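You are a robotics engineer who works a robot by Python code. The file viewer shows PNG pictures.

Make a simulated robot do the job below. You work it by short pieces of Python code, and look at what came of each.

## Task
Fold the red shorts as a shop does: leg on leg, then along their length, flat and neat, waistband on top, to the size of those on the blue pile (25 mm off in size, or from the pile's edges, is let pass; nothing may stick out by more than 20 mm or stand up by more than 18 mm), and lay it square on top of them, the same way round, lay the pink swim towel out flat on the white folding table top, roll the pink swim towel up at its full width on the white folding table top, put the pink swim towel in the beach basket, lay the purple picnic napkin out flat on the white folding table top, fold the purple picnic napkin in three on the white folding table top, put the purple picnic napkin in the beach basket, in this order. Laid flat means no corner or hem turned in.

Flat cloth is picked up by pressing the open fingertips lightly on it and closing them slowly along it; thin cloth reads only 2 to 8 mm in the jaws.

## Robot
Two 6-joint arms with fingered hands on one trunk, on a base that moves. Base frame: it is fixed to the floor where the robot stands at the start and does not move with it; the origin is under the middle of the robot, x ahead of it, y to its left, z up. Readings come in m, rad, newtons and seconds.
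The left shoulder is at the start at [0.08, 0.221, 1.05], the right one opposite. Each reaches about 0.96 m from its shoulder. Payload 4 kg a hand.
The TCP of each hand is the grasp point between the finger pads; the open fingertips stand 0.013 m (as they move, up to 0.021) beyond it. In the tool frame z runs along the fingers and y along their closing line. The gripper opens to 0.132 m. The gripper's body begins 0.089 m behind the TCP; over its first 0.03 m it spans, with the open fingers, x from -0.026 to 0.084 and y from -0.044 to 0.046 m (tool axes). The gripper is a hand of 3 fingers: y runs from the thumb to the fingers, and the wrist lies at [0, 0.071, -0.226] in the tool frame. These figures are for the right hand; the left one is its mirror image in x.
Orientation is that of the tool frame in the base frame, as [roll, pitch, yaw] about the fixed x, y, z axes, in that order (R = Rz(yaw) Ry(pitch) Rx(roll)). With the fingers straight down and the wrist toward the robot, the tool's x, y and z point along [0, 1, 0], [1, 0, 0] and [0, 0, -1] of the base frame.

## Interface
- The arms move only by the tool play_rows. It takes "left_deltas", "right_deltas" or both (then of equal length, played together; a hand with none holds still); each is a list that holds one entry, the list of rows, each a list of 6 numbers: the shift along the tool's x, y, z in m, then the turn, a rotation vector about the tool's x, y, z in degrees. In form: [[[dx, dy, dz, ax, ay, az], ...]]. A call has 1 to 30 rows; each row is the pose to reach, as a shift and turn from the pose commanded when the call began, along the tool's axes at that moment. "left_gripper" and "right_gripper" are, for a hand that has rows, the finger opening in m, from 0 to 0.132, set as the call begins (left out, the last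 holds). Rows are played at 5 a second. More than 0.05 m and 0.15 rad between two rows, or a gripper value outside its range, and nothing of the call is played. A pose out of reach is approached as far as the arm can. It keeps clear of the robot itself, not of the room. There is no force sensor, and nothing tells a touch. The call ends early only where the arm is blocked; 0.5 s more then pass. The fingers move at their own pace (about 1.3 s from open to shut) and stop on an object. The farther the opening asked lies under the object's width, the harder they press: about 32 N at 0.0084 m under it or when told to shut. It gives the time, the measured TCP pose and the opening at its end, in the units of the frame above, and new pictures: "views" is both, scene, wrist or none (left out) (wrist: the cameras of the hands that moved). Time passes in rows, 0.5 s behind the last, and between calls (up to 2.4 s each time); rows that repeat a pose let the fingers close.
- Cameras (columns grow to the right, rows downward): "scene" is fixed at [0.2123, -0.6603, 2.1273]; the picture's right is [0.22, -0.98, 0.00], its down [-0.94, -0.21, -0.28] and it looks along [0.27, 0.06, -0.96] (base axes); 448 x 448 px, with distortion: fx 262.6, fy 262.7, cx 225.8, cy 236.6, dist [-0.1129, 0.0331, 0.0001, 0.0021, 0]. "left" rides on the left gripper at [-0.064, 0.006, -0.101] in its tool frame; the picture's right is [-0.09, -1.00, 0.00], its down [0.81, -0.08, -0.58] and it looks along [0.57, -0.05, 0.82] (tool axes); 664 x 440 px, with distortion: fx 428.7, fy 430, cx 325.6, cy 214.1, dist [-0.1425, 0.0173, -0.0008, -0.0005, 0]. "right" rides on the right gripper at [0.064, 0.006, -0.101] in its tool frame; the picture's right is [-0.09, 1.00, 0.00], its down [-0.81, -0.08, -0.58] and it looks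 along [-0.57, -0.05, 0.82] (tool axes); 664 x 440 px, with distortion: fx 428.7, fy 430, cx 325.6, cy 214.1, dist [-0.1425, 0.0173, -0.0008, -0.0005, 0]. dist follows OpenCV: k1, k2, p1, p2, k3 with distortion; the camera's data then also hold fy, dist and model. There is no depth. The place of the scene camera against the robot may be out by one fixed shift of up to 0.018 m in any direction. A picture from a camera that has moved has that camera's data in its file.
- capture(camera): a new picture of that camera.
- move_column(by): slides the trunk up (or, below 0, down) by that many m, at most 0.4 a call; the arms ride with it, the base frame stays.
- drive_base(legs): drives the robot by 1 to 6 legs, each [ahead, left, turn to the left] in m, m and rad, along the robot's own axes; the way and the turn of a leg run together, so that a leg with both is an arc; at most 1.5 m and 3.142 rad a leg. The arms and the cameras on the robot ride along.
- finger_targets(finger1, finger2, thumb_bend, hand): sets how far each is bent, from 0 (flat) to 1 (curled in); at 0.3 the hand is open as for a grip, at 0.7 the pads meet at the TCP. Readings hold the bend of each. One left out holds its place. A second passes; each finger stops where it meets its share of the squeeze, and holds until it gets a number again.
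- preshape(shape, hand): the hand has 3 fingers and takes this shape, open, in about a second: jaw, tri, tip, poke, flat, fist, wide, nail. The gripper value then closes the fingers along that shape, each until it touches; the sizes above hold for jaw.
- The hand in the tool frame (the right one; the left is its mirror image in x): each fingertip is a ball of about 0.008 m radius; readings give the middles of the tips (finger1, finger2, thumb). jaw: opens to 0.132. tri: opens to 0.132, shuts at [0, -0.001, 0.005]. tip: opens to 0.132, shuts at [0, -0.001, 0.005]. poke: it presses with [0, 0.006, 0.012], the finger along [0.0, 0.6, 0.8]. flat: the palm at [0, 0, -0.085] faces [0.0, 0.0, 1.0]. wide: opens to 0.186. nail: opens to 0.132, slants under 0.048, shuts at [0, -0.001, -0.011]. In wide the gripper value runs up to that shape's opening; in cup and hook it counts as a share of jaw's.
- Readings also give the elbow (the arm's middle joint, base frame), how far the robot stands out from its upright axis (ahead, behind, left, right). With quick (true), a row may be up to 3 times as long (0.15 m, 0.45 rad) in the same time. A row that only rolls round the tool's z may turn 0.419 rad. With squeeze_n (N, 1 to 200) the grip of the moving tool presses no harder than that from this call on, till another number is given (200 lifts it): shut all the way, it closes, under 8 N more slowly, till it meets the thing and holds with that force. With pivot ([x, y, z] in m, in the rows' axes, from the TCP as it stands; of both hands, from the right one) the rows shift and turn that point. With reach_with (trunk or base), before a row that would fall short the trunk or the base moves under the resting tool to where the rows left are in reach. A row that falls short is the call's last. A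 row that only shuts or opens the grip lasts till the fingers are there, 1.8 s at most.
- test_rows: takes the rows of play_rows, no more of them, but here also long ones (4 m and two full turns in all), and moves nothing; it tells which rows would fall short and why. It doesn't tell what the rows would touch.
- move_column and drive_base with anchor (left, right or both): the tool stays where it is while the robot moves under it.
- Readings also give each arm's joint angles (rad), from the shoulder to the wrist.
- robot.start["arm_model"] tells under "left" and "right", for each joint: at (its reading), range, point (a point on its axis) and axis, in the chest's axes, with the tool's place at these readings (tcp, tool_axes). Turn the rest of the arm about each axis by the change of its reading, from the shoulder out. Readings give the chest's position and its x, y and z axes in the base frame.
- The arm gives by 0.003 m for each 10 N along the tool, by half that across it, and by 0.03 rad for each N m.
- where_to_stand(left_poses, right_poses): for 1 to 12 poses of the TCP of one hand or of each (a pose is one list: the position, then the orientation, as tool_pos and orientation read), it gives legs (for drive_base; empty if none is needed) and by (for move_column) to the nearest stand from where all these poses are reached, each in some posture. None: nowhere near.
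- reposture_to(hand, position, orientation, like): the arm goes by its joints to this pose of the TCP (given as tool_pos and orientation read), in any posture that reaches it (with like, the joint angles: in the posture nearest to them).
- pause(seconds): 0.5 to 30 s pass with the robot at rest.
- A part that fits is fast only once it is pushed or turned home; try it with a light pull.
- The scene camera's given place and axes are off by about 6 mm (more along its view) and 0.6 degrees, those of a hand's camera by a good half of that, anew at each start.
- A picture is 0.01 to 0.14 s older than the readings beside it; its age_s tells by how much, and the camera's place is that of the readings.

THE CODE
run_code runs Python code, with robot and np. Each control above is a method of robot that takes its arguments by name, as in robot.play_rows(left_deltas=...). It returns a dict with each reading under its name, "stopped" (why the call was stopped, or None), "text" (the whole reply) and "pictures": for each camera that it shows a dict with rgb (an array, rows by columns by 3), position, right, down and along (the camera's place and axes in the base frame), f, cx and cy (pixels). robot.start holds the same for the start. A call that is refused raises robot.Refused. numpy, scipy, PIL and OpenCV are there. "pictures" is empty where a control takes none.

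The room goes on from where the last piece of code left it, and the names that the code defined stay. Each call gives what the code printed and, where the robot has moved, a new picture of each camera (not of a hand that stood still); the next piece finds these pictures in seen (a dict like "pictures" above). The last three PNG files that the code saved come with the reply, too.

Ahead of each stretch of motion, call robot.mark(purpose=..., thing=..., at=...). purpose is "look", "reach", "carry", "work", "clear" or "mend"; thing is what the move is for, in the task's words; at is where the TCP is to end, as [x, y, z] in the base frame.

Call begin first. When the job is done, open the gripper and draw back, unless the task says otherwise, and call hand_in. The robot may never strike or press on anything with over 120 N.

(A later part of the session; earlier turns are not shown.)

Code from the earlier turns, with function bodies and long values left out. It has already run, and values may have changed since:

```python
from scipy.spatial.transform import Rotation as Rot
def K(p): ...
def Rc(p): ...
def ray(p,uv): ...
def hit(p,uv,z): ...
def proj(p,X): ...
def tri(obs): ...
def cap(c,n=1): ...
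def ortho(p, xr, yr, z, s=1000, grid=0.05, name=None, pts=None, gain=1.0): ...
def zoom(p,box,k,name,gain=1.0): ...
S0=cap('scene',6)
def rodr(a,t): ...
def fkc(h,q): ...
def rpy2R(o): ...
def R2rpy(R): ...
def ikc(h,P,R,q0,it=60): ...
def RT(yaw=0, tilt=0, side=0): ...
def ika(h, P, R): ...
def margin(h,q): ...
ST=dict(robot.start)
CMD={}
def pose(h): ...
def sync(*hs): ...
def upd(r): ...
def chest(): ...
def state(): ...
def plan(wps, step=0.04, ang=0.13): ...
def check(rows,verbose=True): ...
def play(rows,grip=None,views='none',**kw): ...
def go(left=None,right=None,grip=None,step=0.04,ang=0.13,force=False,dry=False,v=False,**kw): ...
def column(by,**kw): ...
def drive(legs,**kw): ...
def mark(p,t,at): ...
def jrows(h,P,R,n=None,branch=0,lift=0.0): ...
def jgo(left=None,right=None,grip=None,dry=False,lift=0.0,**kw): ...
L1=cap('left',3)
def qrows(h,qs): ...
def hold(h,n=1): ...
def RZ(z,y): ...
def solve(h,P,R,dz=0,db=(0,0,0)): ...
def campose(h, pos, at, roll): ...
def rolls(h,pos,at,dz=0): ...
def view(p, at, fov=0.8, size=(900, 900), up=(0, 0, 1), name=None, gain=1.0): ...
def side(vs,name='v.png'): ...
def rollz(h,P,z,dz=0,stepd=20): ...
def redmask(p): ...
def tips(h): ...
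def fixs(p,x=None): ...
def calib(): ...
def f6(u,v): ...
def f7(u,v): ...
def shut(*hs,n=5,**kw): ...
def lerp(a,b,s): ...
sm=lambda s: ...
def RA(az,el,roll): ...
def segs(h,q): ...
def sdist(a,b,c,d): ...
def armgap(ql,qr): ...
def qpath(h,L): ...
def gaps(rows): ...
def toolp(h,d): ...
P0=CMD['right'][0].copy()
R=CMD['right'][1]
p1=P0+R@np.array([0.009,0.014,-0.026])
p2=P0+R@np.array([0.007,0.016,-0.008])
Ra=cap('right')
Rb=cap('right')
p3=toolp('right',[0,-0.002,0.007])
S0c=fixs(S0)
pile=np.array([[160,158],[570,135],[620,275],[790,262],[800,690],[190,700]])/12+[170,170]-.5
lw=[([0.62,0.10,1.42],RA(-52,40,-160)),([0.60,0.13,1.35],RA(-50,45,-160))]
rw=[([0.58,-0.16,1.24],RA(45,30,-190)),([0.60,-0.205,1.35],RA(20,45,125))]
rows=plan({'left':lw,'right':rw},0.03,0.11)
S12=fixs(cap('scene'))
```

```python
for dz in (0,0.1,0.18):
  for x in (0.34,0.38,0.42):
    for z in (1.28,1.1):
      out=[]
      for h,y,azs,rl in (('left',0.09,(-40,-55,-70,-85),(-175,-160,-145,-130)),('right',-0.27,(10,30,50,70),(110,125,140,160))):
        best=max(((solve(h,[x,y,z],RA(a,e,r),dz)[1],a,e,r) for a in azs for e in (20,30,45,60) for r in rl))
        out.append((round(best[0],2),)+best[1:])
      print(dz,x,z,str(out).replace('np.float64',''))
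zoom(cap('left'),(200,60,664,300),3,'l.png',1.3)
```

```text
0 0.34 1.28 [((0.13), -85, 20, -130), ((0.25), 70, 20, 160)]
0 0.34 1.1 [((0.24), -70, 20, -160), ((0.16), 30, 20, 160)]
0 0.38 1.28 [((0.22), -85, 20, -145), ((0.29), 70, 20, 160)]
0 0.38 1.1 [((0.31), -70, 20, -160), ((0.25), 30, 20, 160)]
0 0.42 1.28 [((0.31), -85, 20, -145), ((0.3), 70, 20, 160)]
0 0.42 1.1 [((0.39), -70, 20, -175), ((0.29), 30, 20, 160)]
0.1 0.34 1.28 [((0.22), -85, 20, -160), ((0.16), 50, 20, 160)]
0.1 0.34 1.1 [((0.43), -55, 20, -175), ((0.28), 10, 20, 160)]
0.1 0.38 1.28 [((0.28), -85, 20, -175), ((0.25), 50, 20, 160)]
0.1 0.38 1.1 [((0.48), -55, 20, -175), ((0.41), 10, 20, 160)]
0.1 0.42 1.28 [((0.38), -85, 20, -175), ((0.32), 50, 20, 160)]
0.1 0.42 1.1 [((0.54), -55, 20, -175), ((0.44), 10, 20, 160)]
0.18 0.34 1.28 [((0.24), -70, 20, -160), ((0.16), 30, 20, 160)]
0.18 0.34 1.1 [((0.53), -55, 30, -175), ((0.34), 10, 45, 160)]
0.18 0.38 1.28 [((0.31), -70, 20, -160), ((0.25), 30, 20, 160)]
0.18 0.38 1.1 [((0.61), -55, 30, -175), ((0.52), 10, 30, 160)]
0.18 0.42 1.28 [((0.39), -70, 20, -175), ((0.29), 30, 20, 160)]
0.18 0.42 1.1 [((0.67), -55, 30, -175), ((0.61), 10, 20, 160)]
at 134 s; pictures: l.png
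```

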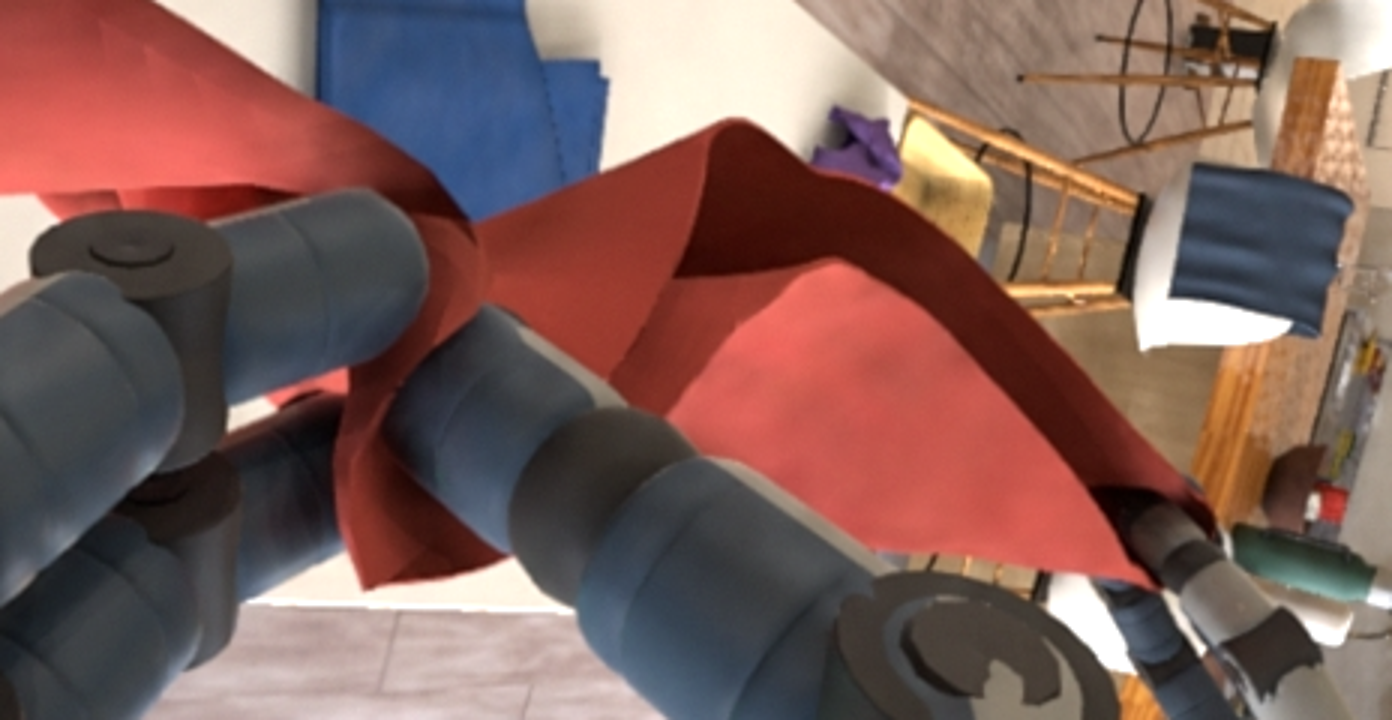

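```python
mark('work','red shorts',[0.6,0.03,1.35])
drive([[0,-0.10,0]]);state()
def two(c,x,z,w,rot=0):
    u=np.array([-np.sin(np.radians(rot)),np.cos(np.radians(rot)),0]);m=np.array([x,c,z]);return m+u*w/2,m-u*w/2
W=0.355;lw=[];rw=[]
for c,x,z,Rl_,Rr_ in ((-0.135,0.47,1.33,RA(-65,30,-155),RA(45,30,140)),(-0.135,0.345,1.30,RA(-82,20,-145),RA(65,20,160)),(-0.135,0.34,1.15,RA(-70,22,-160),RA(40,22,160)),
                      (-0.135,0.35,1.0,RA(-55,40,-170),RA(30,40,155)),(-0.13,0.44,0.89,RT(125,-18),RT(-118,-12,0)),(-0.118,0.62,0.85,RT(140,0),RT(-110,0))):
    a,b=two(c,x,z,W,3);lw.append((a,Rl_));rw.append((b,Rr_))
rows=plan({'left':lw,'right':rw},0.03,0.11);print(check(rows),gaps(rows).min())
```

```text
left [0.5945 0.0311 1.3523] err [0. 0. 0.] rot err 0.0 w 0.0002 q [ 0.28  0.71  0.    2.13  1.35 -1.6   2.6 ]
right [ 0.5977 -0.3048  1.352 ] err [0. 0. 0.] rot err 0.0 w 0.0001 q [ 0.21  0.75  0.    2.26  1.1  -1.81  2.37]
base [0.0003, -0.0975, -0.001] chest [0.0044, -0.1264, 1.4011] t 135.9
chk left n 36 margin 0.10 elbowz 1.02 jump 0.12 qend [ 0.01  0.26  0.    1.51  0.48 -1.23  2.4 ]  []
chk right n 36 margin -0.03 elbowz 1.01 jump 0.13 qend [ 0.04  0.4   0.    1.33  0.65 -1.49  1.9 ] BAD [(10, [0.8, 0.04, 0.0, 2.58, 2.16, -1.57, 2.34]), (11, [0.83, -0.07, 0.0, 2.59, 2.12, -1.6, 2.25]), (12, [0.85, -0.18, 0.0, 2.6, 2.08, -1.63, 2.15])]
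False 0.10250001606829909
at 136 s; pictures: scene, right, left
```

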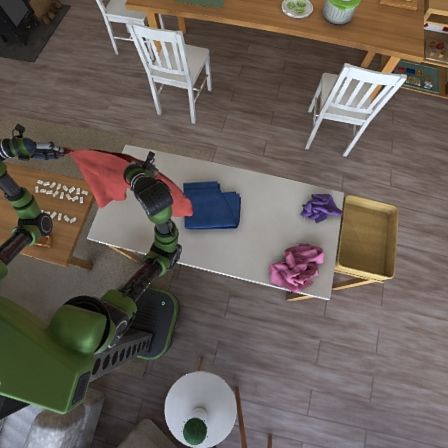

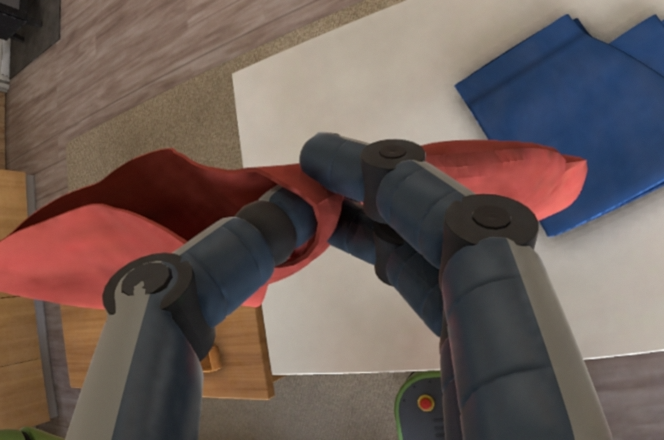

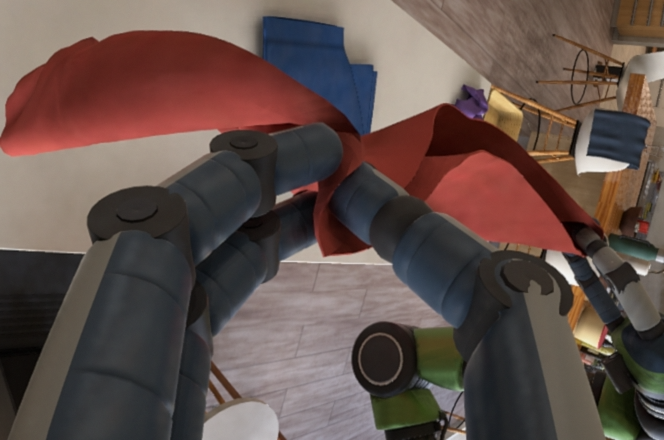

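```python
upd(robot.pause(seconds=0.5));sync();state()
W=0.355;lw=[];rw=[]
WP=((-0.13,0.47,1.33,RA(-65,30,-155),RA(52,28,145)),(-0.13,0.35,1.30,RA(-82,20,-145),RA(78,20,155)),(-0.13,0.345,1.15,RA(-72,22,-160),RA(62,22,160)),
                      (-0.13,0.35,1.0,RA(-55,40,-170),RA(40,36,160)),(-0.128,0.44,0.89,RT(125,-18),RT(-118,-12,0)),(-0.118,0.62,0.85,RT(140,0),RT(-110,0)))
for c,x,z,Rl_,Rr_ in WP:
    a,b=two(c,x,z,W,3);lw.append((a,Rl_));rw.append((b,Rr_))
rows=plan({'left':lw,'right':rw},0.03,0.11);ok=check(rows);print(gaps(rows).min())
if ok:
    mark('work','red shorts',lw[1][0])
    go(left=lw[:2],right=rw[:2],step=0.025,ang=0.1);state()
```

```text
left [0.5945 0.0296 1.3522] err [0. 0. 0.] rot err 0.0 w 0.0002 q [ 0.28  0.71  0.    2.13  1.36 -1.6   2.6 ]
right [ 0.5959 -0.3076  1.3524] err [0. 0. 0.] rot err 0.0 w 0.0001 q [ 0.21  0.75  0.    2.27  1.1  -1.81  2.37]
base [0.0004, -0.098, -0.001] chest [0.0046, -0.1294, 1.4017] t 139.2
chk left n 36 margin 0.08 elbowz 1.02 jump 0.12 qend [ 0.01  0.26  0.    1.51  0.48 -1.23  2.4 ]  []
chk right n 36 margin 0.14 elbowz 1.01 jump 0.15 qend [ 0.03  0.4   0.    1.33  0.64 -1.49  1.91]  []
0.11557668806693822
left [0.3412 0.0478 1.3001] err [0.0005 0.0005 0.0001] rot err 0.4 w 0.0002 q [ 0.62  0.21  0.    2.38  2.45 -1.74  2.19]
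right [ 0.358  -0.306   1.3004] err [-0.0013  0.0013  0.0004] rot err 0.4 w 0.0001 q [ 0.65  0.23  0.    2.41  2.33 -1.64  2.34]
base [0.0004, -0.098, -0.001] chest [0.0026, -0.13, 1.4016] t 142.1
at 142 s; pictures: scene, right, left
```

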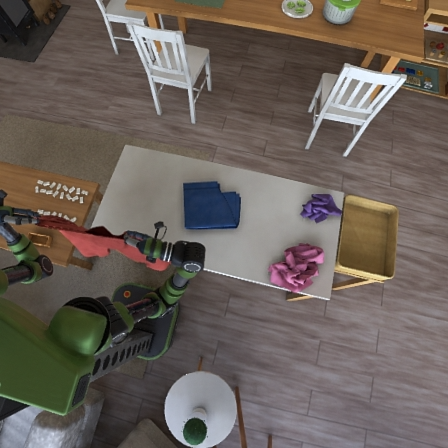

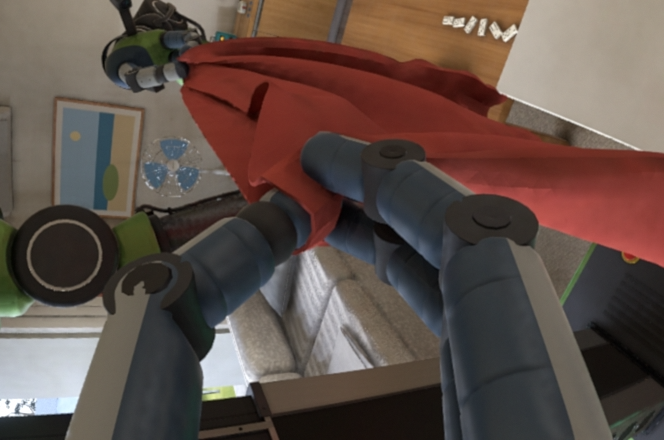

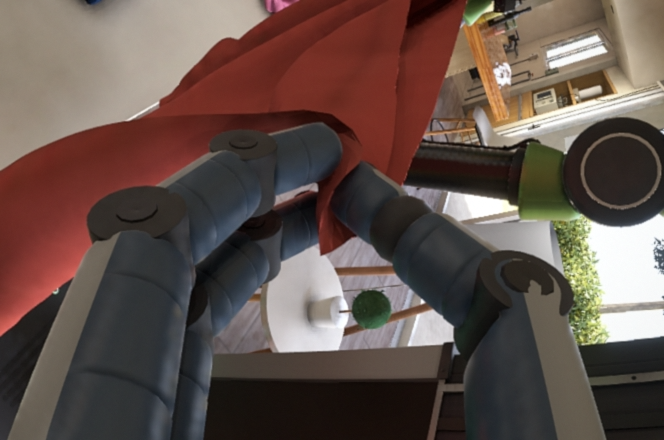

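```python
mark('work','red shorts',lw[-1][0])
go(left=lw[2:],right=rw[2:],step=0.025,ang=0.1);state()
S13=fixs(cap('scene'));ortho(S13,(0.2,1.05),(-0.7,0.3),0.785,s=1000,name='o.png')
print(proj(S13,tips('left')),proj(S13,tips('right')))
```

```text
left [0.3386 0.0477 1.0648] err [-0.2721 -0.0116  0.2148] rot err 67.7 w 0.0002 q [ 0.76 -0.38  0.    2.29  1.87 -1.92  1.79]
right [ 0.3536 -0.3087  1.0787] err [-0.2757 -0.0134  0.2287] rot err 61.2 w 0.0001 q [ 0.81 -0.4   0.    2.36  1.85 -1.85  1.72]
base [0.0004, -0.098, -0.001] chest [0.0014, -0.1291, 1.4011] t 145.4
[[ 72.2322 234.7645]
 [ 73.2949 240.0888]
 [ 72.6706 237.1497]] [[148.8498 249.2626]
 [145.9431 253.5642]
 [146.1335 251.1946]]
at 146 s; pictures: scene, right, left, o.png
```

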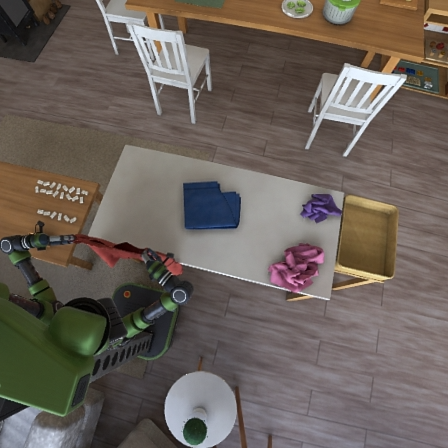

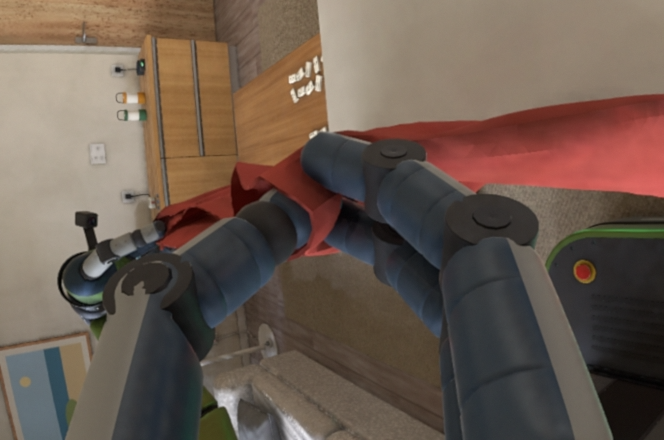

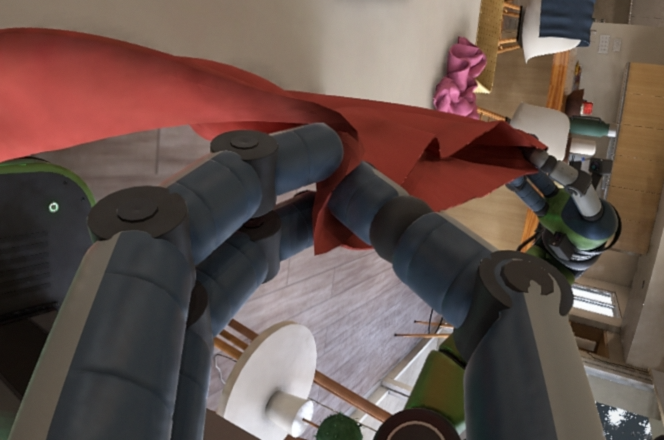

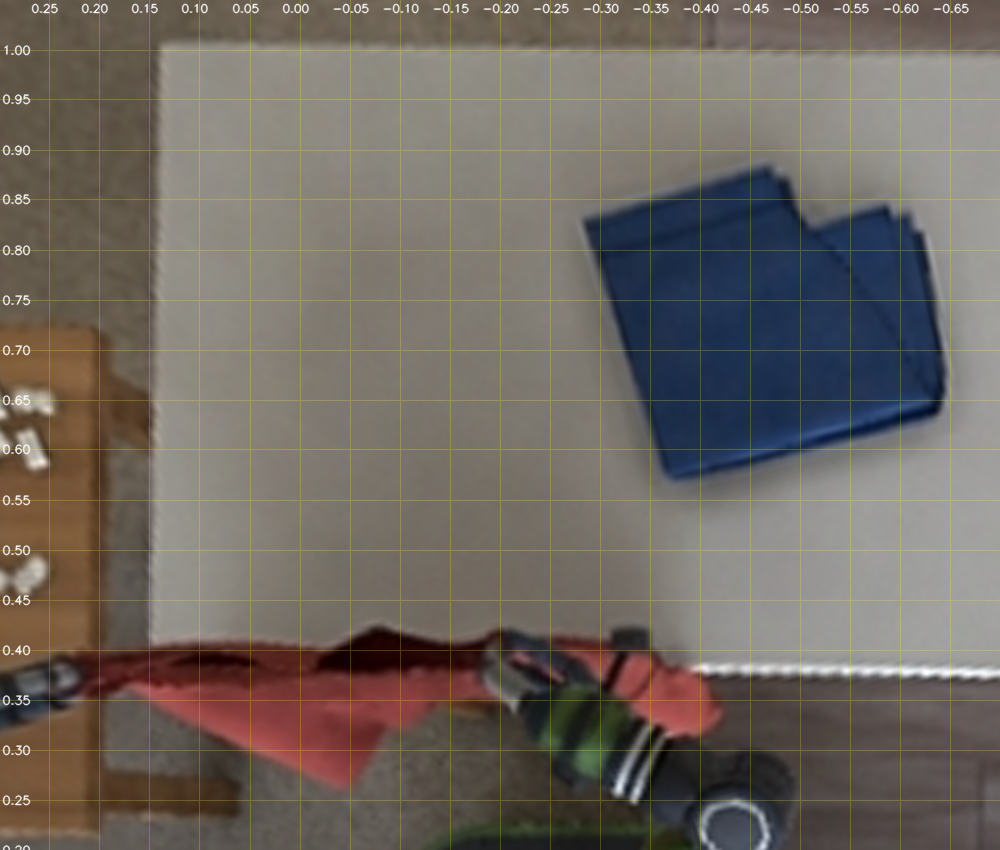

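```python
print(ST['text'][:600])
_play=play
def deltas(h,L):
    P0,R0=CMD[h];return [[np.r_[R0.T@(P-P0),np.degrees(Rot.from_matrix(R0.T@R).as_rotvec())].tolist() for P,R in L]]
def play(rows,grip=None,views='none',tol=0.02,test=True,**kw):
    hs=list(rows);n=len(rows[hs[0]]);i=0;r=None
    while i<n:
        j=min(n,i+30)
        for h in hs:
            for k in range(i,j):
                if Rot.from_matrix(CMD[h][1].T@rows[h][k][1]).magnitude()>2.9: j=min(j,k);break
        a={h+'_deltas':deltas(h,rows[h][i:j]) for h in hs}
        if test and max(np.abs(np.array(d)).max() for d in a.values())>1e-6:
            t=robot.test_rows(**a)['text']
            if 'every row is in reach' not in t:
                print('TEST',i,t[:700]);raise RuntimeError('test_rows short')
        a.update(kw)
        for h in hs:
            if grip and h in grip and i==0: a[h+'_gripper']=float(grip[h])
        if j==n and views!='none': a['views']=views
        r=upd(robot.play_rows(**a))
        for h in hs: CMD[h]=rows[h][j-1]
        if r.get('stopped') or any(np.linalg.norm(pose(h)[0]-CMD[h][0])>tol for h in hs):
            print(r['text'][:900]);sync(*hs);raise RuntimeError('stopped/short')
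        i=j
    return r
sync();lw=[];rw=[]
for c,x,z,Rl_,Rr_ in ((-0.13,0.385,0.99,RA(-55,40,-170),RA(40,36,160)),(-0.128,0.46,0.89,RT(125,-18),RT(-118,-12,0)),(-0.118,0.62,0.85,RT(140,0),RT(-110,0))):
    a,b=two(c,x,z,W,3);lw.append((a,Rl_));rw.append((b,Rr_))
go(left=lw,right=rw,step=0.025,ang=0.1);state()
S13=fixs(cap('scene'));ortho(S13,(0.2,1.05),(-0.7,0.3),0.785,s=1000,name='o.png')
```

```text
time_s: 145.4
left_tool_pos: [0.3386, 0.0477, 1.0648]
left_orientation: [-2.137, 0.205, -2.785]
left_gripper_width: 0.0002
left_shape: jaw
left_bend: [0.71, 0.71, 0.7]
left_fingertips: [[-0.012, 0.0052, 0.0044], [0.0119, 0.0048, 0.007], [0.0003, -0.0079, 0.0046]]
left_joint angles: [0.764, -0.382, 0.0, 2.29, 1.871, -1.923, 1.794]
left_elbow: [0.005, 0.0497, 1.0356]
right_tool_pos: [0.3536, -0.3087, 1.0787]
right_orientation: [-2.099, -0.292, -0.496]
right_gripper_width: 0.0001
right_shape: jaw
right_bend: [0.72, 0.71, 0.7]
right_fingertips: [[0.0118, 0.0024, 0.0048], [-0.0113, 0.0051, 0.0058],
TEST 0 left hand would fall short: row 4 (row 4: the arm would meet the robot's body; short by 0.016 m and 0.035 rad; another posture of the arm reaches the last pose; with reach_with the robot looks for a place from which the rows are in reach)
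right hand would fall short: row 1, 2, 3, 4, 5, 6 (row 1: the arm would meet the robot's body; short by 0.02 m and 0.052 rad; another posture of the arm reaches the last pose; with reach_with the robot looks for a place from which the rows are in reach)
left fingertips at the last pose, as now bent (base frame): [[0.614, 0.073, 0.843], [0.599, 0.055, 0.841], [0.616, 0.056, 0.843]]
right fingertips at the last pose, as now bent (base frame): [[0.644, -0.301,
Traceback (most recent call last):
  File "code60", line 31, in <module>
    go(left=lw,right=rw,step=0.025,ang=0.1);state()
    ~~^^^^^^^^^^^^^^^^^^^^^^^^^^^^^^^^^^^^^
  File "code7", line 79, in go
    return play(rows,grip,**kw)
  File "code60", line 17, in play
    print('TEST',i,t[:700]);raise RuntimeError('test_rows short')
                            ^^^^^^^^^^^^^^^^^^^^^^^^^^^^^^^^^^^^^
RuntimeError: test_rows short
at 148 s; pictures: scene
```

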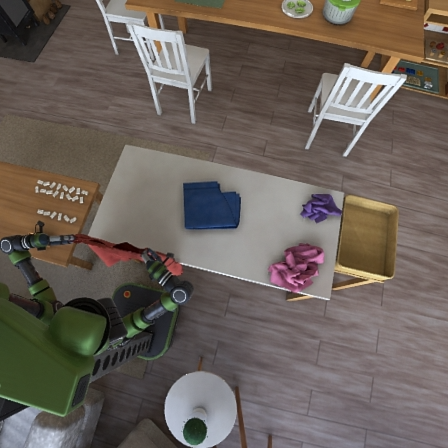

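```python
lw=[];rw=[]
for c,x,z,Rl_,Rr_ in ((-0.13,0.41,1.04,RA(-63,35,-165),RA(52,33,160)),(-0.128,0.49,0.91,RT(122,-22),RT(-116,-20,0)),(-0.118,0.62,0.85,RT(140,0),RT(-110,0))):
    a,b=two(c,x,z,W,3);lw.append((a,Rl_));rw.append((b,Rr_))
go(left=lw,right=rw,step=0.025,ang=0.1);state()
S13=fixs(cap('scene'));ortho(S13,(0.2,1.05),(-0.7,0.3),0.785,s=1000,name='o.png')
```

```text
left [0.6101 0.0594 0.8488] err [-0.0006  0.0001 -0.0012] rot err 0.2 w 0.0002 q [ 0.01  0.25  0.    1.5   0.48 -1.22  2.39]
right [ 0.6322 -0.2964  0.8489] err [ 0.0029 -0.0011 -0.0011] rot err 0.4 w 0.0001 q [ 0.04  0.4   0.    1.31  0.64 -1.48  1.9 ]
base [0.0004, -0.098, -0.001] chest [0.0039, -0.1295, 1.4028] t 153.6
at 154 s; pictures: scene, right, left, o.png
```

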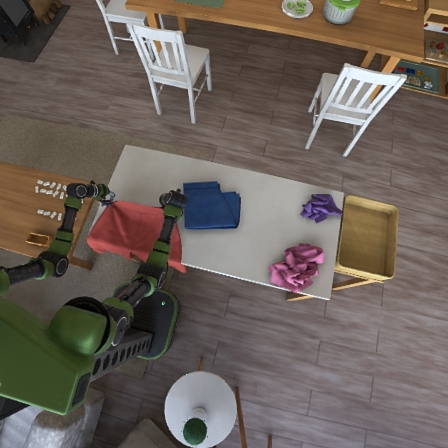

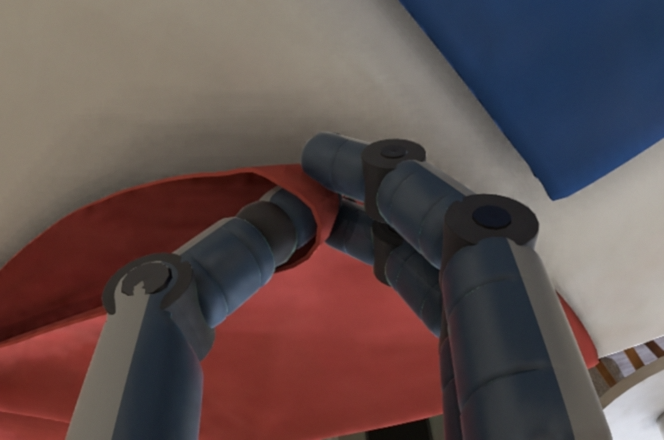

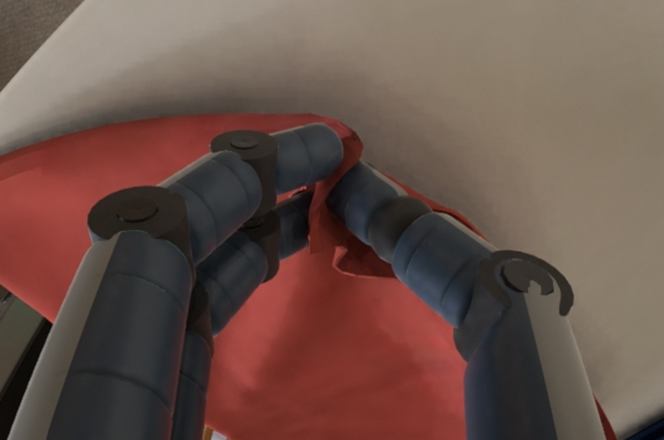

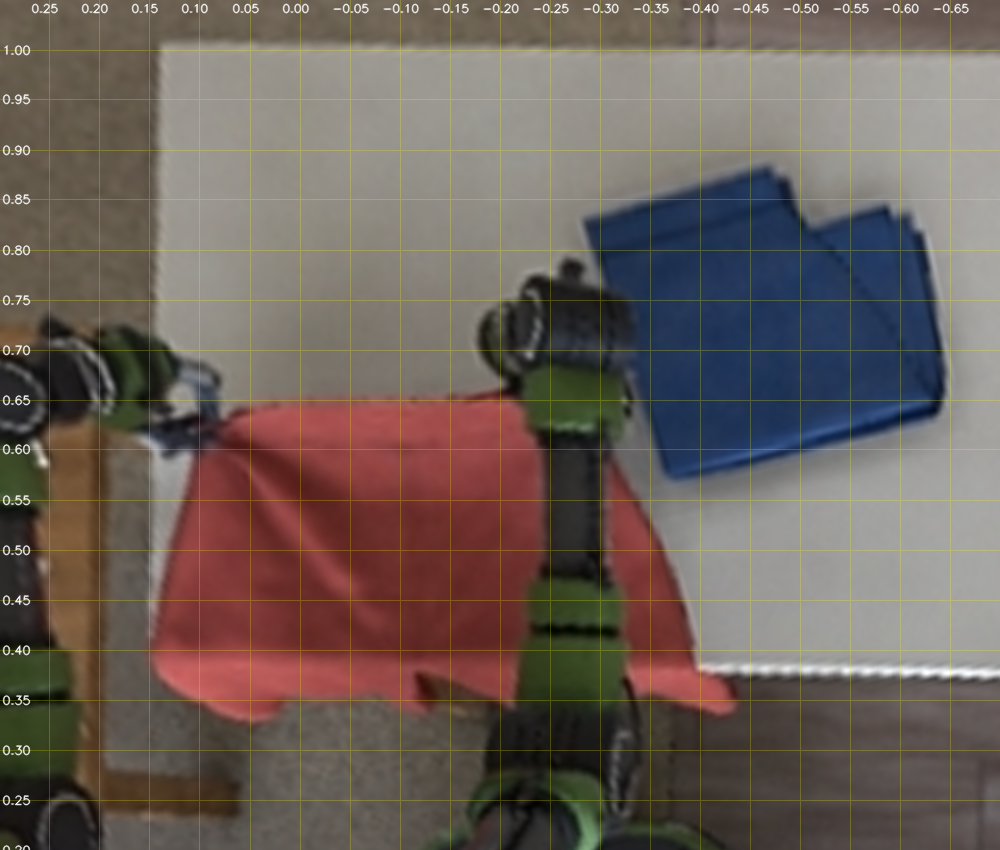

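```python
def RL(yaw,fx=0,fy=0):
    # vertical tool with heading yaw, then leaning: tool z toward +x by fx deg, toward +y by fy deg
    return rodr([1,0,0],np.radians(fy))@rodr([0,1,0],-np.radians(fx))@RT(yaw)
def marg2(h,P,R,dz,db):
    q,m=solve(h,P,R,dz,db)
    if q is None: return None,-9
    return q,min(m,q[1]+0.25)
def foldpts(s):
    th=np.pi*s
    far=np.array([0.775+0.02*s,-0.10+0.175*np.cos(th),0.795+0.13*np.sin(th)]);near=np.array([0.41+0.03*s,-0.135+0.27*np.cos(th),0.795+0.2*np.sin(th)])
    return far,near
res=[]
for fh,nh in (('left','right'),('right','left')):
  for bx in (0.05,0.1,0.13):
    for dz in (-0.1,-0.05,0,0.05):
      best={}
      for h,idx in ((fh,0),(nh,1)):
        c=[]
        for yaw in (90,-90):
          for f0,fm in ((0,15),(0,30),(10,30),(20,30)):
            Q=[];m=9
            for s in np.linspace(0,1,7):
                q,mm=marg2(h,foldpts(s)[idx],RL(yaw,f0+(fm-f0)*min(1,3*s),25*s),dz,(bx,0,0));m=min(m,mm);Q.append(q)
            c.append((round(m-f0*0.004,2),yaw,f0,fm,Q))
        best[h]=max(c,key=lambda t:t[0])
      if min(b[0] for b in best.values())>-0.1:
        g=min(armgap(a,b) for a,b in zip(best['left'][4],best['right'][4]))
        print('far',fh,bx,dz,{h:tuple(float(v) for v in b[:4]) for h,b in best.items()},round(g,3))
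```

```text
at 154 s; pictures: none, as the robot has not moved
```

```python
import itertools
def bestor(h,P,dz,db,yaws,fxs,fys,fy0=0):
    c=[]
    for yaw,fx,fy in itertools.product(yaws,fxs,fys):
        q,m=marg2(h,P,RL(yaw,fx,fy),dz,db)
        if m>0.06: c.append((abs(fx)+0.7*abs(fy-fy0)+0.5*min(abs(yaw-90),abs(yaw+90)),yaw,fx,fy,q))
    return min(c,key=lambda t:t[0]) if c else None
for fh,nh in (('left','right'),('right','left')):
  for bx,dz in ((0.1,-0.08),(0.1,0),(0.14,-0.05),(0.14,0.02)):
    print('far',fh,bx,dz)
    for s in (0,0.25,0.5,0.75,1):
      o={h:bestor(h,foldpts(s)[i],dz,(bx,0,0),(90,110,130) if h=='left' else (-90,-110,-130),(0,10,20,35,50),(-30,-15,0,15,30),25*s) for h,i in ((fh,0),(nh,1))}
      print('   ',s,{h:(v[1:4] if v else None) for h,v in o.items()},round(armgap(o['left'][4],o['right'][4]),2) if all(o.values()) else '')
```

```text
far left 0.1 -0.08
    0 {'left': (90, 0, 0), 'right': (-90, 0, 0)} -0.05
    0.25 {'left': (90, 0, 0), 'right': (-90, 0, 0)} -0.06
    0.5 {'left': (90, 0, 15), 'right': (-130, 20, -30)} 0.01
    0.75 {'left': (90, 0, 15), 'right': None} 
    1 {'left': (90, 20, 15), 'right': None} 
far left 0.1 0
    0 {'left': (90, 0, 0), 'right': (-90, 0, 0)} 0.03
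    0.25 {'left': (90, 0, 0), 'right': (-90, 0, 0)} -0.03
    0.5 {'left': (90, 0, 15), 'right': (-90, 0, 0)} 0.05
    0.75 {'left': (90, 10, 15), 'right': None} 
    1 {'left': (110, 20, 0), 'right': (-130, 0, 30)} 0.25
far left 0.14 -0.05
    0 {'left': (90, 0, 0), 'right': (-90, 0, 0)} -0.05
    0.25 {'left': (90, 0, 0), 'right': (-90, 0, 0)} -0.06
    0.5 {'left': (90, 0, 15), 'right': (-130, 20, -30)} 0.01
    0.75 {'left': (90, 0, 15), 'right': None} 
    1 {'left': (90, 10, 15), 'right': None} 
far left 0.14 0.02
    0 {'left': (90, 0, 0), 'right': (-90, 0, 0)} 0.01
    0.25 {'left': (90, 0, 0), 'right': (-90, 0, 0)} -0.04
    0.5 {'left': (90, 0, 15), 'right': (-90, 0, -15)} 0.02
    0.75 {'left': (90, 0, 15), 'right': None} 
    1 {'left': (90, 20, 0), 'right': None} 
far right 0.1 -0.08
    0 {'right': (-90, 20, 0), 'left': None} 
    0.25 {'right': (-90, 0, 0), 'left': None} 
    0.5 {'right': (-90, 0, 15), 'left': (90, 0, -30)} 0.09
    0.75 {'right': (-90, 0, 15), 'left': (90, 0, 15)} -0.09
    1 {'right': (-90, 0, 30), 'left': (90, 0, 30)} -0.01
far right 0.1 0
    0 {'right': (-90, 35, 0), 'left': None} 
    0.25 {'right': (-90, 0, 15), 'left': None} 
    0.5 {'right': (-90, 0, 15), 'left': (90, 0, 0)} 0.05
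    0.75 {'right': (-90, 0, 15), 'left': (90, 0, 15)} -0.09
    1 {'right': (-90, 10, 15), 'left': (90, 0, 30)} -0.04
far right 0.14 -0.05
    0 {'right': (-90, 10, 0), 'left': None} 
    0.25 {'right': (-90, 0, 0), 'left': None} 
    0.5 {'right': (-90, 0, 15), 'left': (90, 35, 30)} 0.03
    0.75 {'right': (-90, 0, 15), 'left': (90, 0, 15)} -0.1
    1 {'right': (-90, 0, 30), 'left': (90, 0, 30)} -0.04
far right 0.14 0.02
    0 {'right': (-90, 20, 0), 'left': None} 
    0.25 {'right': (-90, 0, 0), 'left': None} 
    0.5 {'right': (-90, 0, 15), 'left': (90, 0, 15)} 0.03
    0.75 {'right': (-90, 0, 15), 'left': (90, 0, 15)} -0.09
    1 {'right': (-90, 0, 15), 'left': (90, 0, 30)} 0.01
at 154 s; pictures: none, as the robot has not moved
```

```python
key=[((0.775,0.075,0.795),(0.41,0.13,0.795)),((0.778,0.062,0.85),(0.42,0.07,0.88)),((0.78,0.045,0.89),(0.43,-0.01,0.96)),((0.79,0.0,0.85),(0.435,-0.10,0.88)),((0.795,-0.025,0.81),(0.44,-0.16,0.81))]
for by in (0.08,0.13,0.17):
  for bx,dz in ((0.1,-0.04),(0.1,0),(0.1,0.03)):
    print(by,bx,dz)
    for k,(f,n) in enumerate(key):
      o={h:bestor(h,np.array(p),dz,(bx,by,0),(90,110,130) if h=='left' else (-90,-110,-130),(0,10,20,35,50),(-15,0,15,30),(0,0,8,15,25)[k]) for h,p in (('left',f),('right',n))}
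      print('   ',k,{h:(v[1:4] if v else None) for h,v in o.items()},round(armgap(o['left'][4],o['right'][4]),2) if all(o.values()) else '')
```

```text
0.08 0.1 -0.04
    0 {'left': (90, 0, 0), 'right': (-90, 0, 0)} 0.02
    1 {'left': (90, 0, 0), 'right': (-90, 0, 0)} 0.02
    2 {'left': (90, 0, 15), 'right': (-90, 0, 15)} 0.06
    3 {'left': (90, 0, 15), 'right': (-90, 0, -15)} 0.09
    4 {'left': (90, 0, 15), 'right': None} 
0.08 0.1 0
    0 {'left': (90, 0, 0), 'right': (-90, 0, 0)} 0.06
    1 {'left': (90, 0, 0), 'right': (-90, 0, 0)} 0.04
    2 {'left': (90, 0, 15), 'right': (-90, 0, 0)} 0.04
    3 {'left': (90, 0, 15), 'right': (-90, 0, -15)} 0.1
    4 {'left': (90, 10, 15), 'right': None} 
0.08 0.1 0.03
    0 {'left': (90, 10, 0), 'right': (-90, 0, 0)} 0.04
    1 {'left': (90, 0, 0), 'right': (-90, 0, 0)} 0.06
    2 {'left': (90, 0, 15), 'right': (-90, 0, 0)} 0.05
    3 {'left': (90, 0, 15), 'right': None} 
    4 {'left': (90, 10, 15), 'right': None} 
0.13 0.1 -0.04
    0 {'left': (90, 0, 0), 'right': (-90, 0, 0)} 0.04
    1 {'left': (90, 0, 0), 'right': (-90, 0, 0)} 0.04
    2 {'left': (90, 0, 15), 'right': (-90, 0, 15)} 0.08
    3 {'left': (90, 0, 15), 'right': None} 
    4 {'left': (90, 10, 15), 'right': None} 
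0.13 0.1 0
    0 {'left': (90, 0, 0), 'right': (-90, 0, 0)} 0.08
    1 {'left': (90, 0, 0), 'right': (-90, 0, 0)} 0.07
    2 {'left': (90, 0, 15), 'right': (-90, 0, 0)} 0.07
    3 {'left': (90, 0, 15), 'right': None} 
    4 {'left': (90, 10, 15), 'right': None} 
0.13 0.1 0.03
    0 {'left': (90, 10, 0), 'right': (-90, 0, 0)} 0.06
    1 {'left': (90, 0, 0), 'right': (-90, 0, 0)} 0.08
    2 {'left': (90, 0, 15), 'right': (-90, 0, 0)} 0.08
    3 {'left': (90, 10, 15), 'right': None} 
    4 {'left': (90, 20, 15), 'right': None} 
0.17 0.1 -0.04
    0 {'left': (90, 0, 0), 'right': (-90, 0, 0)} 0.07
    1 {'left': (90, 0, 0), 'right': (-90, 0, 0)} 0.06
    2 {'left': (90, 0, 15), 'right': (-110, 0, 0)} 0.08
    3 {'left': (90, 0, 15), 'right': None} 
    4 {'left': (90, 10, 15), 'right': None} 
0.17 0.1 0
    0 {'left': (90, 0, 0), 'right': (-90, 0, 0)} 0.1
    1 {'left': (90, 0, 0), 'right': (-90, 0, -15)} 0.04
    2 {'left': (90, 0, 15), 'right': (-110, 0, -15)} 0.06
    3 {'left': (90, 10, 15), 'right': None} 
    4 {'left': (90, 20, 15), 'right': None} 
0.17 0.1 0.03
    0 {'left': (90, 10, 0), 'right': (-90, 0, 0)} 0.08
    1 {'left': (90, 0, 0), 'right': (-90, 0, -15)} 0.05
    2 {'left': (90, 0, 15), 'right': (-90, 0, -15)} 0.07
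    3 {'left': (90, 10, 15), 'right': None} 
    4 {'left': (110, 20, 15), 'right': None}
at 154 s; pictures: none, as the robot has not moved
```

```python
def solve(h,P,R,dz=0,db=(0,0,0)):
    C,A=chest();A=rodr([0,0,1],db[2])@A;C=C+[db[0],db[1],dz]
    S=ika(h,A.T@(np.array(P)-C),A.T@R)
    if not S: return None,-9
    return S[0],margin(h,S[0])
for by,bx,hd,dz in ((0.17,0.06,-0.25,0),(0.22,0.07,-0.3,0),(0.22,0.07,-0.3,-0.03),(0.13,0.04,0,-0.06),(0.15,0.05,-0.15,-0.04)):
    print(by,bx,hd,dz)
    for k,(f,n) in enumerate(key):
      o={h:bestor(h,np.array(p),dz,(bx,by,hd),(90,110,130) if h=='left' else (-90,-110,-130),(0,10,20,35,50),(-15,0,15,30),(0,0,8,15,25)[k]) for h,p in (('left',f),('right',n))}
      print('   ',k,{h:(v[1:4] if v else None) for h,v in o.items()},round(armgap(o['left'][4],o['right'][4]),2) if all(o.values()) else '',solve('right',n,RL(-90,0,(0,0,8,15,25)[k]),dz,(bx,by,hd))[0].round(2))
```

```text
0.17 0.06 -0.25 0
    0 {'left': (90, 0, 0), 'right': (-90, 0, 0)} 0.07 [-0.89  0.06  0.    1.6   0.56 -1.26  2.15]
    1 {'left': (90, 0, 0), 'right': (-90, 0, 0)} 0.07 [-0.75  0.03  0.    1.89  0.59 -1.55  2.18]
    2 {'left': (90, 0, 15), 'right': (-90, 0, 15)} 0.1 [-0.47  0.02  0.    2.12  0.83 -1.81  2.13]
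    3 {'left': (90, 0, 15), 'right': (-90, 0, 15)} 0.2 [-0.13 -0.06  0.    1.93  0.98 -1.83  1.75]
    4 {'left': (90, 10, 15), 'right': (-90, 0, 30)} 0.23 [ 0.11 -0.    0.    1.59  1.1  -1.91  1.42]
0.22 0.07 -0.3 0
    0 {'left': (90, 0, 0), 'right': (-90, 0, 0)} 0.09 [-0.84 -0.01  0.    1.68  0.6  -1.33  2.06]
    1 {'left': (90, 0, 0), 'right': (-90, 0, 0)} 0.08 [-0.68 -0.02  0.    1.95  0.63 -1.62  2.09]
    2 {'left': (90, 0, 15), 'right': (-90, 0, 15)} 0.12 [-0.38  0.    0.    2.14  0.88 -1.9   2.06]
    3 {'left': (90, 0, 15), 'right': (-90, 0, 15)} 0.21 [-0.05 -0.04  0.    1.9   1.   -1.94  1.67]
    4 {'left': (90, 10, 15), 'right': (-110, 0, 30)} 0.25 [ 0.18  0.05  0.    1.53  1.07 -2.    1.36]
0.22 0.07 -0.3 -0.03
    0 {'left': (90, 0, 0), 'right': (-90, 0, 0)} 0.07 [-0.84 -0.    0.    1.76  0.58 -1.4   2.12]
    1 {'left': (90, 0, 0), 'right': (-90, 0, 0)} 0.07 [-0.69 -0.    0.    2.02  0.63 -1.69  2.14]
    2 {'left': (90, 0, 15), 'right': (-90, 0, 15)} 0.11 [-0.38  0.05  0.    2.19  0.91 -1.96  2.13]
    3 {'left': (90, 0, 15), 'right': (-90, 10, 15)} 0.21 [-0.05 -0.02  0.    1.97  1.03 -1.99  1.76]
    4 {'left': (90, 10, 15), 'right': (-110, 0, 30)} 0.25 [ 0.18  0.05  0.    1.62  1.11 -2.04  1.45]
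0.13 0.04 0 -0.06
    0 {'left': (90, 10, 0), 'right': (-90, 0, 0)} 0.03 [-0.75  0.05  0.    1.79  0.49 -1.36  2.34]
    1 {'left': (90, 0, 0), 'right': (-90, 0, 0)} 0.07 [-0.62  0.04  0.    2.06  0.54 -1.65  2.36]
    2 {'left': (90, 0, 15), 'right': (-90, 0, 15)} 0.1 [-0.33  0.05  0.    2.3   0.82 -1.88  2.35]
    3 {'left': (90, 10, 15), 'right': (-90, 0, 15)} 0.17 [ 0.04 -0.12  0.    2.17  1.01 -1.87  1.95]
    4 {'left': (90, 20, 15), 'right': (-90, 0, 15)} 0.2 [ 0.32 -0.12  0.    1.89  1.16 -1.94  1.61]
0.15 0.05 -0.15 -0.04
    0 {'left': (90, 0, 0), 'right': (-90, 0, 0)} 0.06 [-0.85  0.07  0.    1.71  0.52 -1.33  2.26]
    1 {'left': (90, 0, 0), 'right': (-90, 0, 0)} 0.05 [-0.71  0.05  0.    1.98  0.57 -1.62  2.28]
    2 {'left': (90, 0, 15), 'right': (-90, 0, 15)} 0.09 [-0.42  0.06  0.    2.21  0.83 -1.86  2.26]
    3 {'left': (90, 0, 15), 'right': (-90, 0, 15)} 0.2 [-0.08 -0.07  0.    2.06  1.   -1.86  1.88]
    4 {'left': (90, 10, 15), 'right': (-90, 0, 15)} 0.22 [ 0.18 -0.05  0.    1.76  1.14 -1.93  1.55]
at 154 s; pictures: none, as the robot has not moved
```

```python
a,b=two(-0.10,0.78,0.803,0.365,3)
mark('work','red shorts',a)
drive([[0.12,0.01,0]]);state()
RlF,RrF=RT(158,5),RT(-108,0,0)
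print(solve('left',a,RlF),solve('right',b,RrF))
go(left=[((CMD['left'][0]+a)/2+[0,0,0.003],RT(150)),(a,RlF)],right=[((CMD['right'][0]+b)/2+[0,0,0.003],RT(-110)),(b,RrF)],step=0.015,ang=0.08,v=True);state()
S13=fixs(cap('scene'));ortho(S13,(0.2,1.05),(-0.7,0.3),0.785,s=1000,name='o.png')
```

```text
left [0.7277 0.0693 0.8488] err [0. 0. 0.] rot err 0.0 w 0.0002 q [ 0.01  0.25  0.    1.5   0.48 -1.22  2.39]
right [ 0.7509 -0.2849  0.8487] err [0. 0. 0.] rot err 0.0 w 0.0001 q [ 0.03  0.4   0.    1.31  0.64 -1.48  1.9 ]
base [0.1245, -0.0908, 0.005] chest [0.1226, -0.1201, 1.4017] t 156.3
(array([-0.014 ,  0.4017,  0.    ,  1.1734,  0.2697, -1.0058,  2.6985]), np.float64(0.3034731757111091)) (array([ 0.0289,  0.5573,  0.    ,  0.9332,  0.6725, -1.3221,  1.7391]), np.float64(0.6850189295959035))
chk left n 6 margin 0.30 elbowz 1.05 jump 0.08 qend [-0.01  0.4   0.    1.17  0.27 -1.01  2.7 ]  []
chk right n 6 margin 0.55 elbowz 1.07 jump 0.08 qend [ 0.03  0.56  0.    0.93  0.67 -1.32  1.74]  []
left [0.7704 0.0809 0.8032] err [-0.     -0.0013  0.0002] rot err 0.5 w 0.0002 q [-0.02  0.39  0.    1.18  0.28 -1.    2.7 ]
right [ 0.7898 -0.2803  0.8048] err [0.0002 0.0019 0.0018] rot err 0.4 w 0.0001 q [ 0.02  0.55  0.    0.94  0.66 -1.32  1.74]
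base [0.1244, -0.0907, 0.005] chest [0.1217, -0.1185, 1.4009] t 158.4
at 159 s; pictures: scene, right, left, o.png
```

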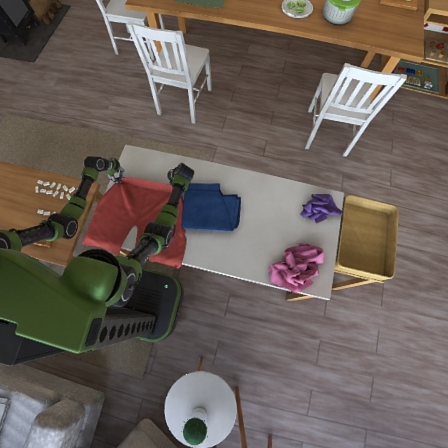

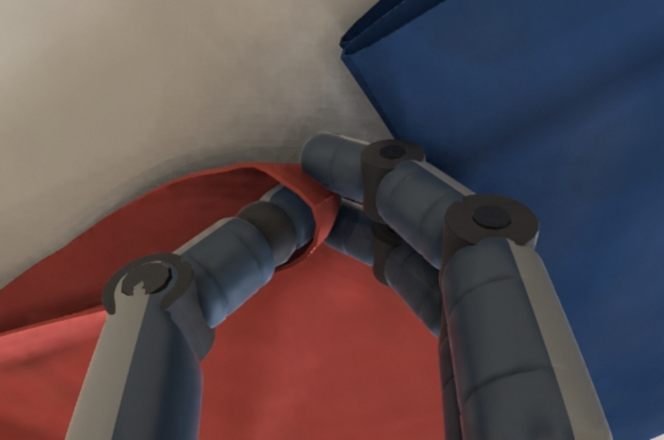

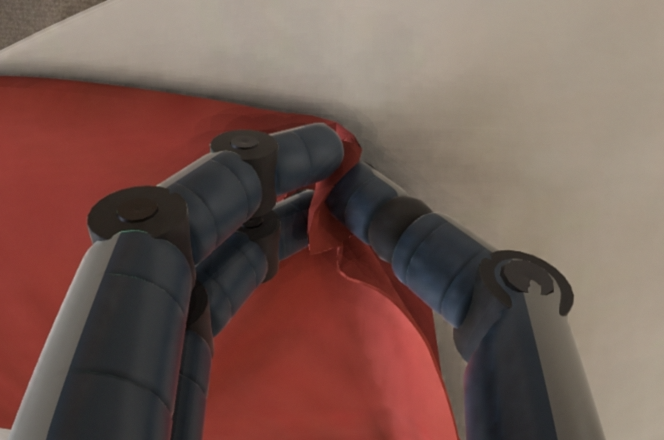

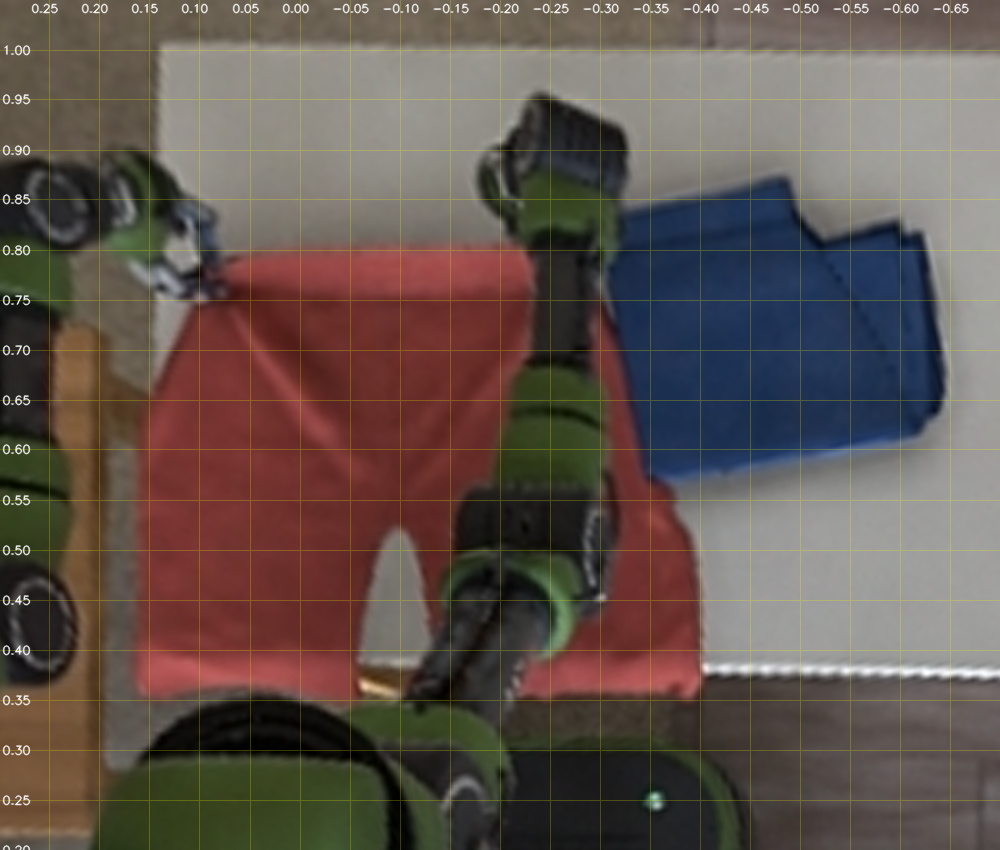

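```python
mark('clear','red shorts',[0.72,0.12,1.0])
Pl,Rl=CMD['left'];Pr,Rr=CMD['right']
play({'left':[(Pl,Rl),(Pl+[0.002,0,0.001],Rl),(Pl+[0.006,0,0.004],Rl)],'right':[(Pr+[0,0.005,0.004],Rr),(Pr+[0.002,0.011,0.01],Rr),(Pr+[0.008,0.012,0.016],Rr)]},grip={'left':0.025,'right':0.018})
go(left=[Pl+[0.025,0.005,0.03],Pl+[0.02,0.02,0.09]],right=[Pr+[0.03,0.014,0.04],Pr+[0.03,0.012,0.09]],step=0.02)
go(left=[([0.66,0.17,1.06],RT(150))],right=[([0.62,-0.30,1.06],RT(-150))],grip={'left':0.132,'right':0.132},v=True)
S14=fixs(cap('scene',3));L14=cap('left');R14=cap('right')
ortho(S14,(0.25,1.0),(-0.7,0.25),0.785,s=1100,name='o.png')
```

```text
chk left n 7 margin 0.18 elbowz 1.06 jump 0.15 qend [ 0.25  0.32  0.    2.09  0.5  -1.83  2.65]  []
chk right n 7 margin 0.16 elbowz 1.04 jump 0.25 qend [-0.01  0.23  0.    2.27  0.32 -1.85  2.81]  []
at 165 s; pictures: scene, right, left, o.png
```

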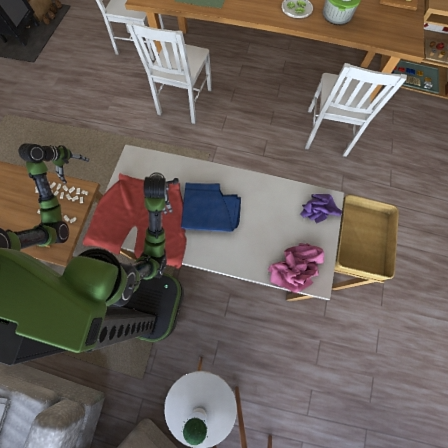

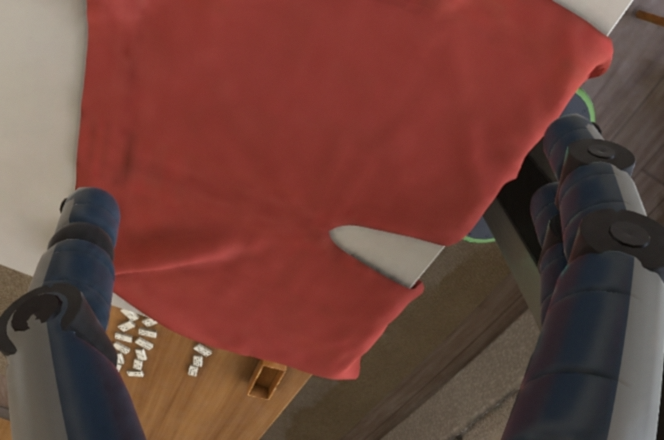

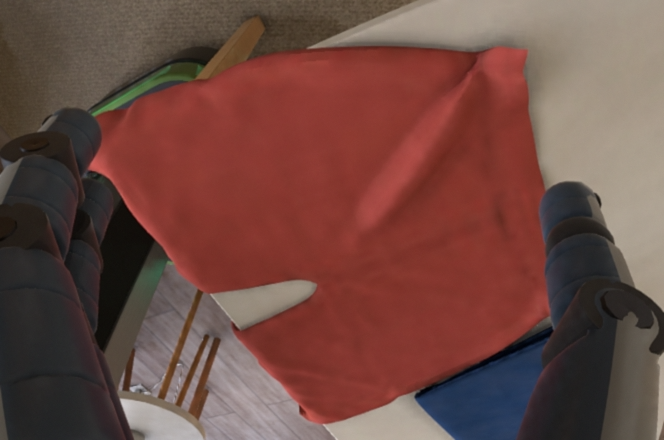

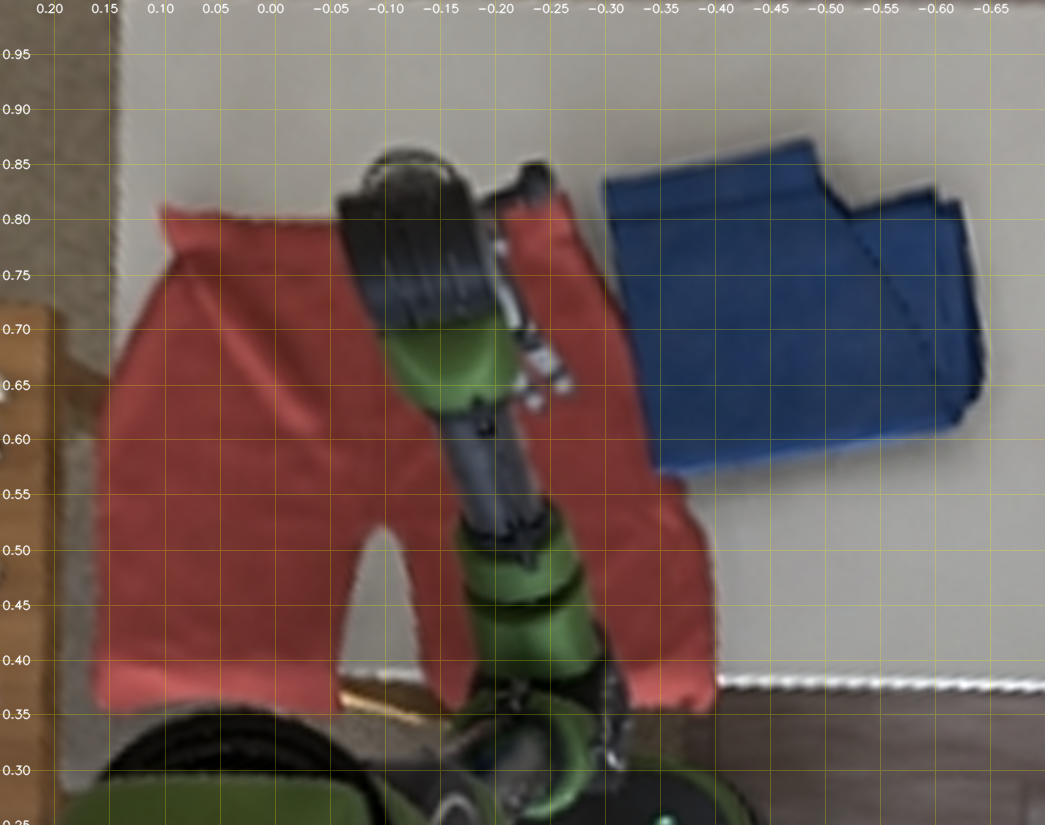

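```python
a=ortho(L14,(0.3,0.88),(-0.46,0.22),0.788,s=1200,gain=1.15);b=ortho(R14,(0.3,0.88),(-0.46,0.22),0.788,s=1200,gain=1.15);side([a,b],'o.png')
zoom(L14,(330,280,560,440),5,'l.png',1.5);zoom(S14,(170,170,255,240),11,'s.png',1.6)
```

```text
at 165 s; pictures: o.png, l.png, s.png
```

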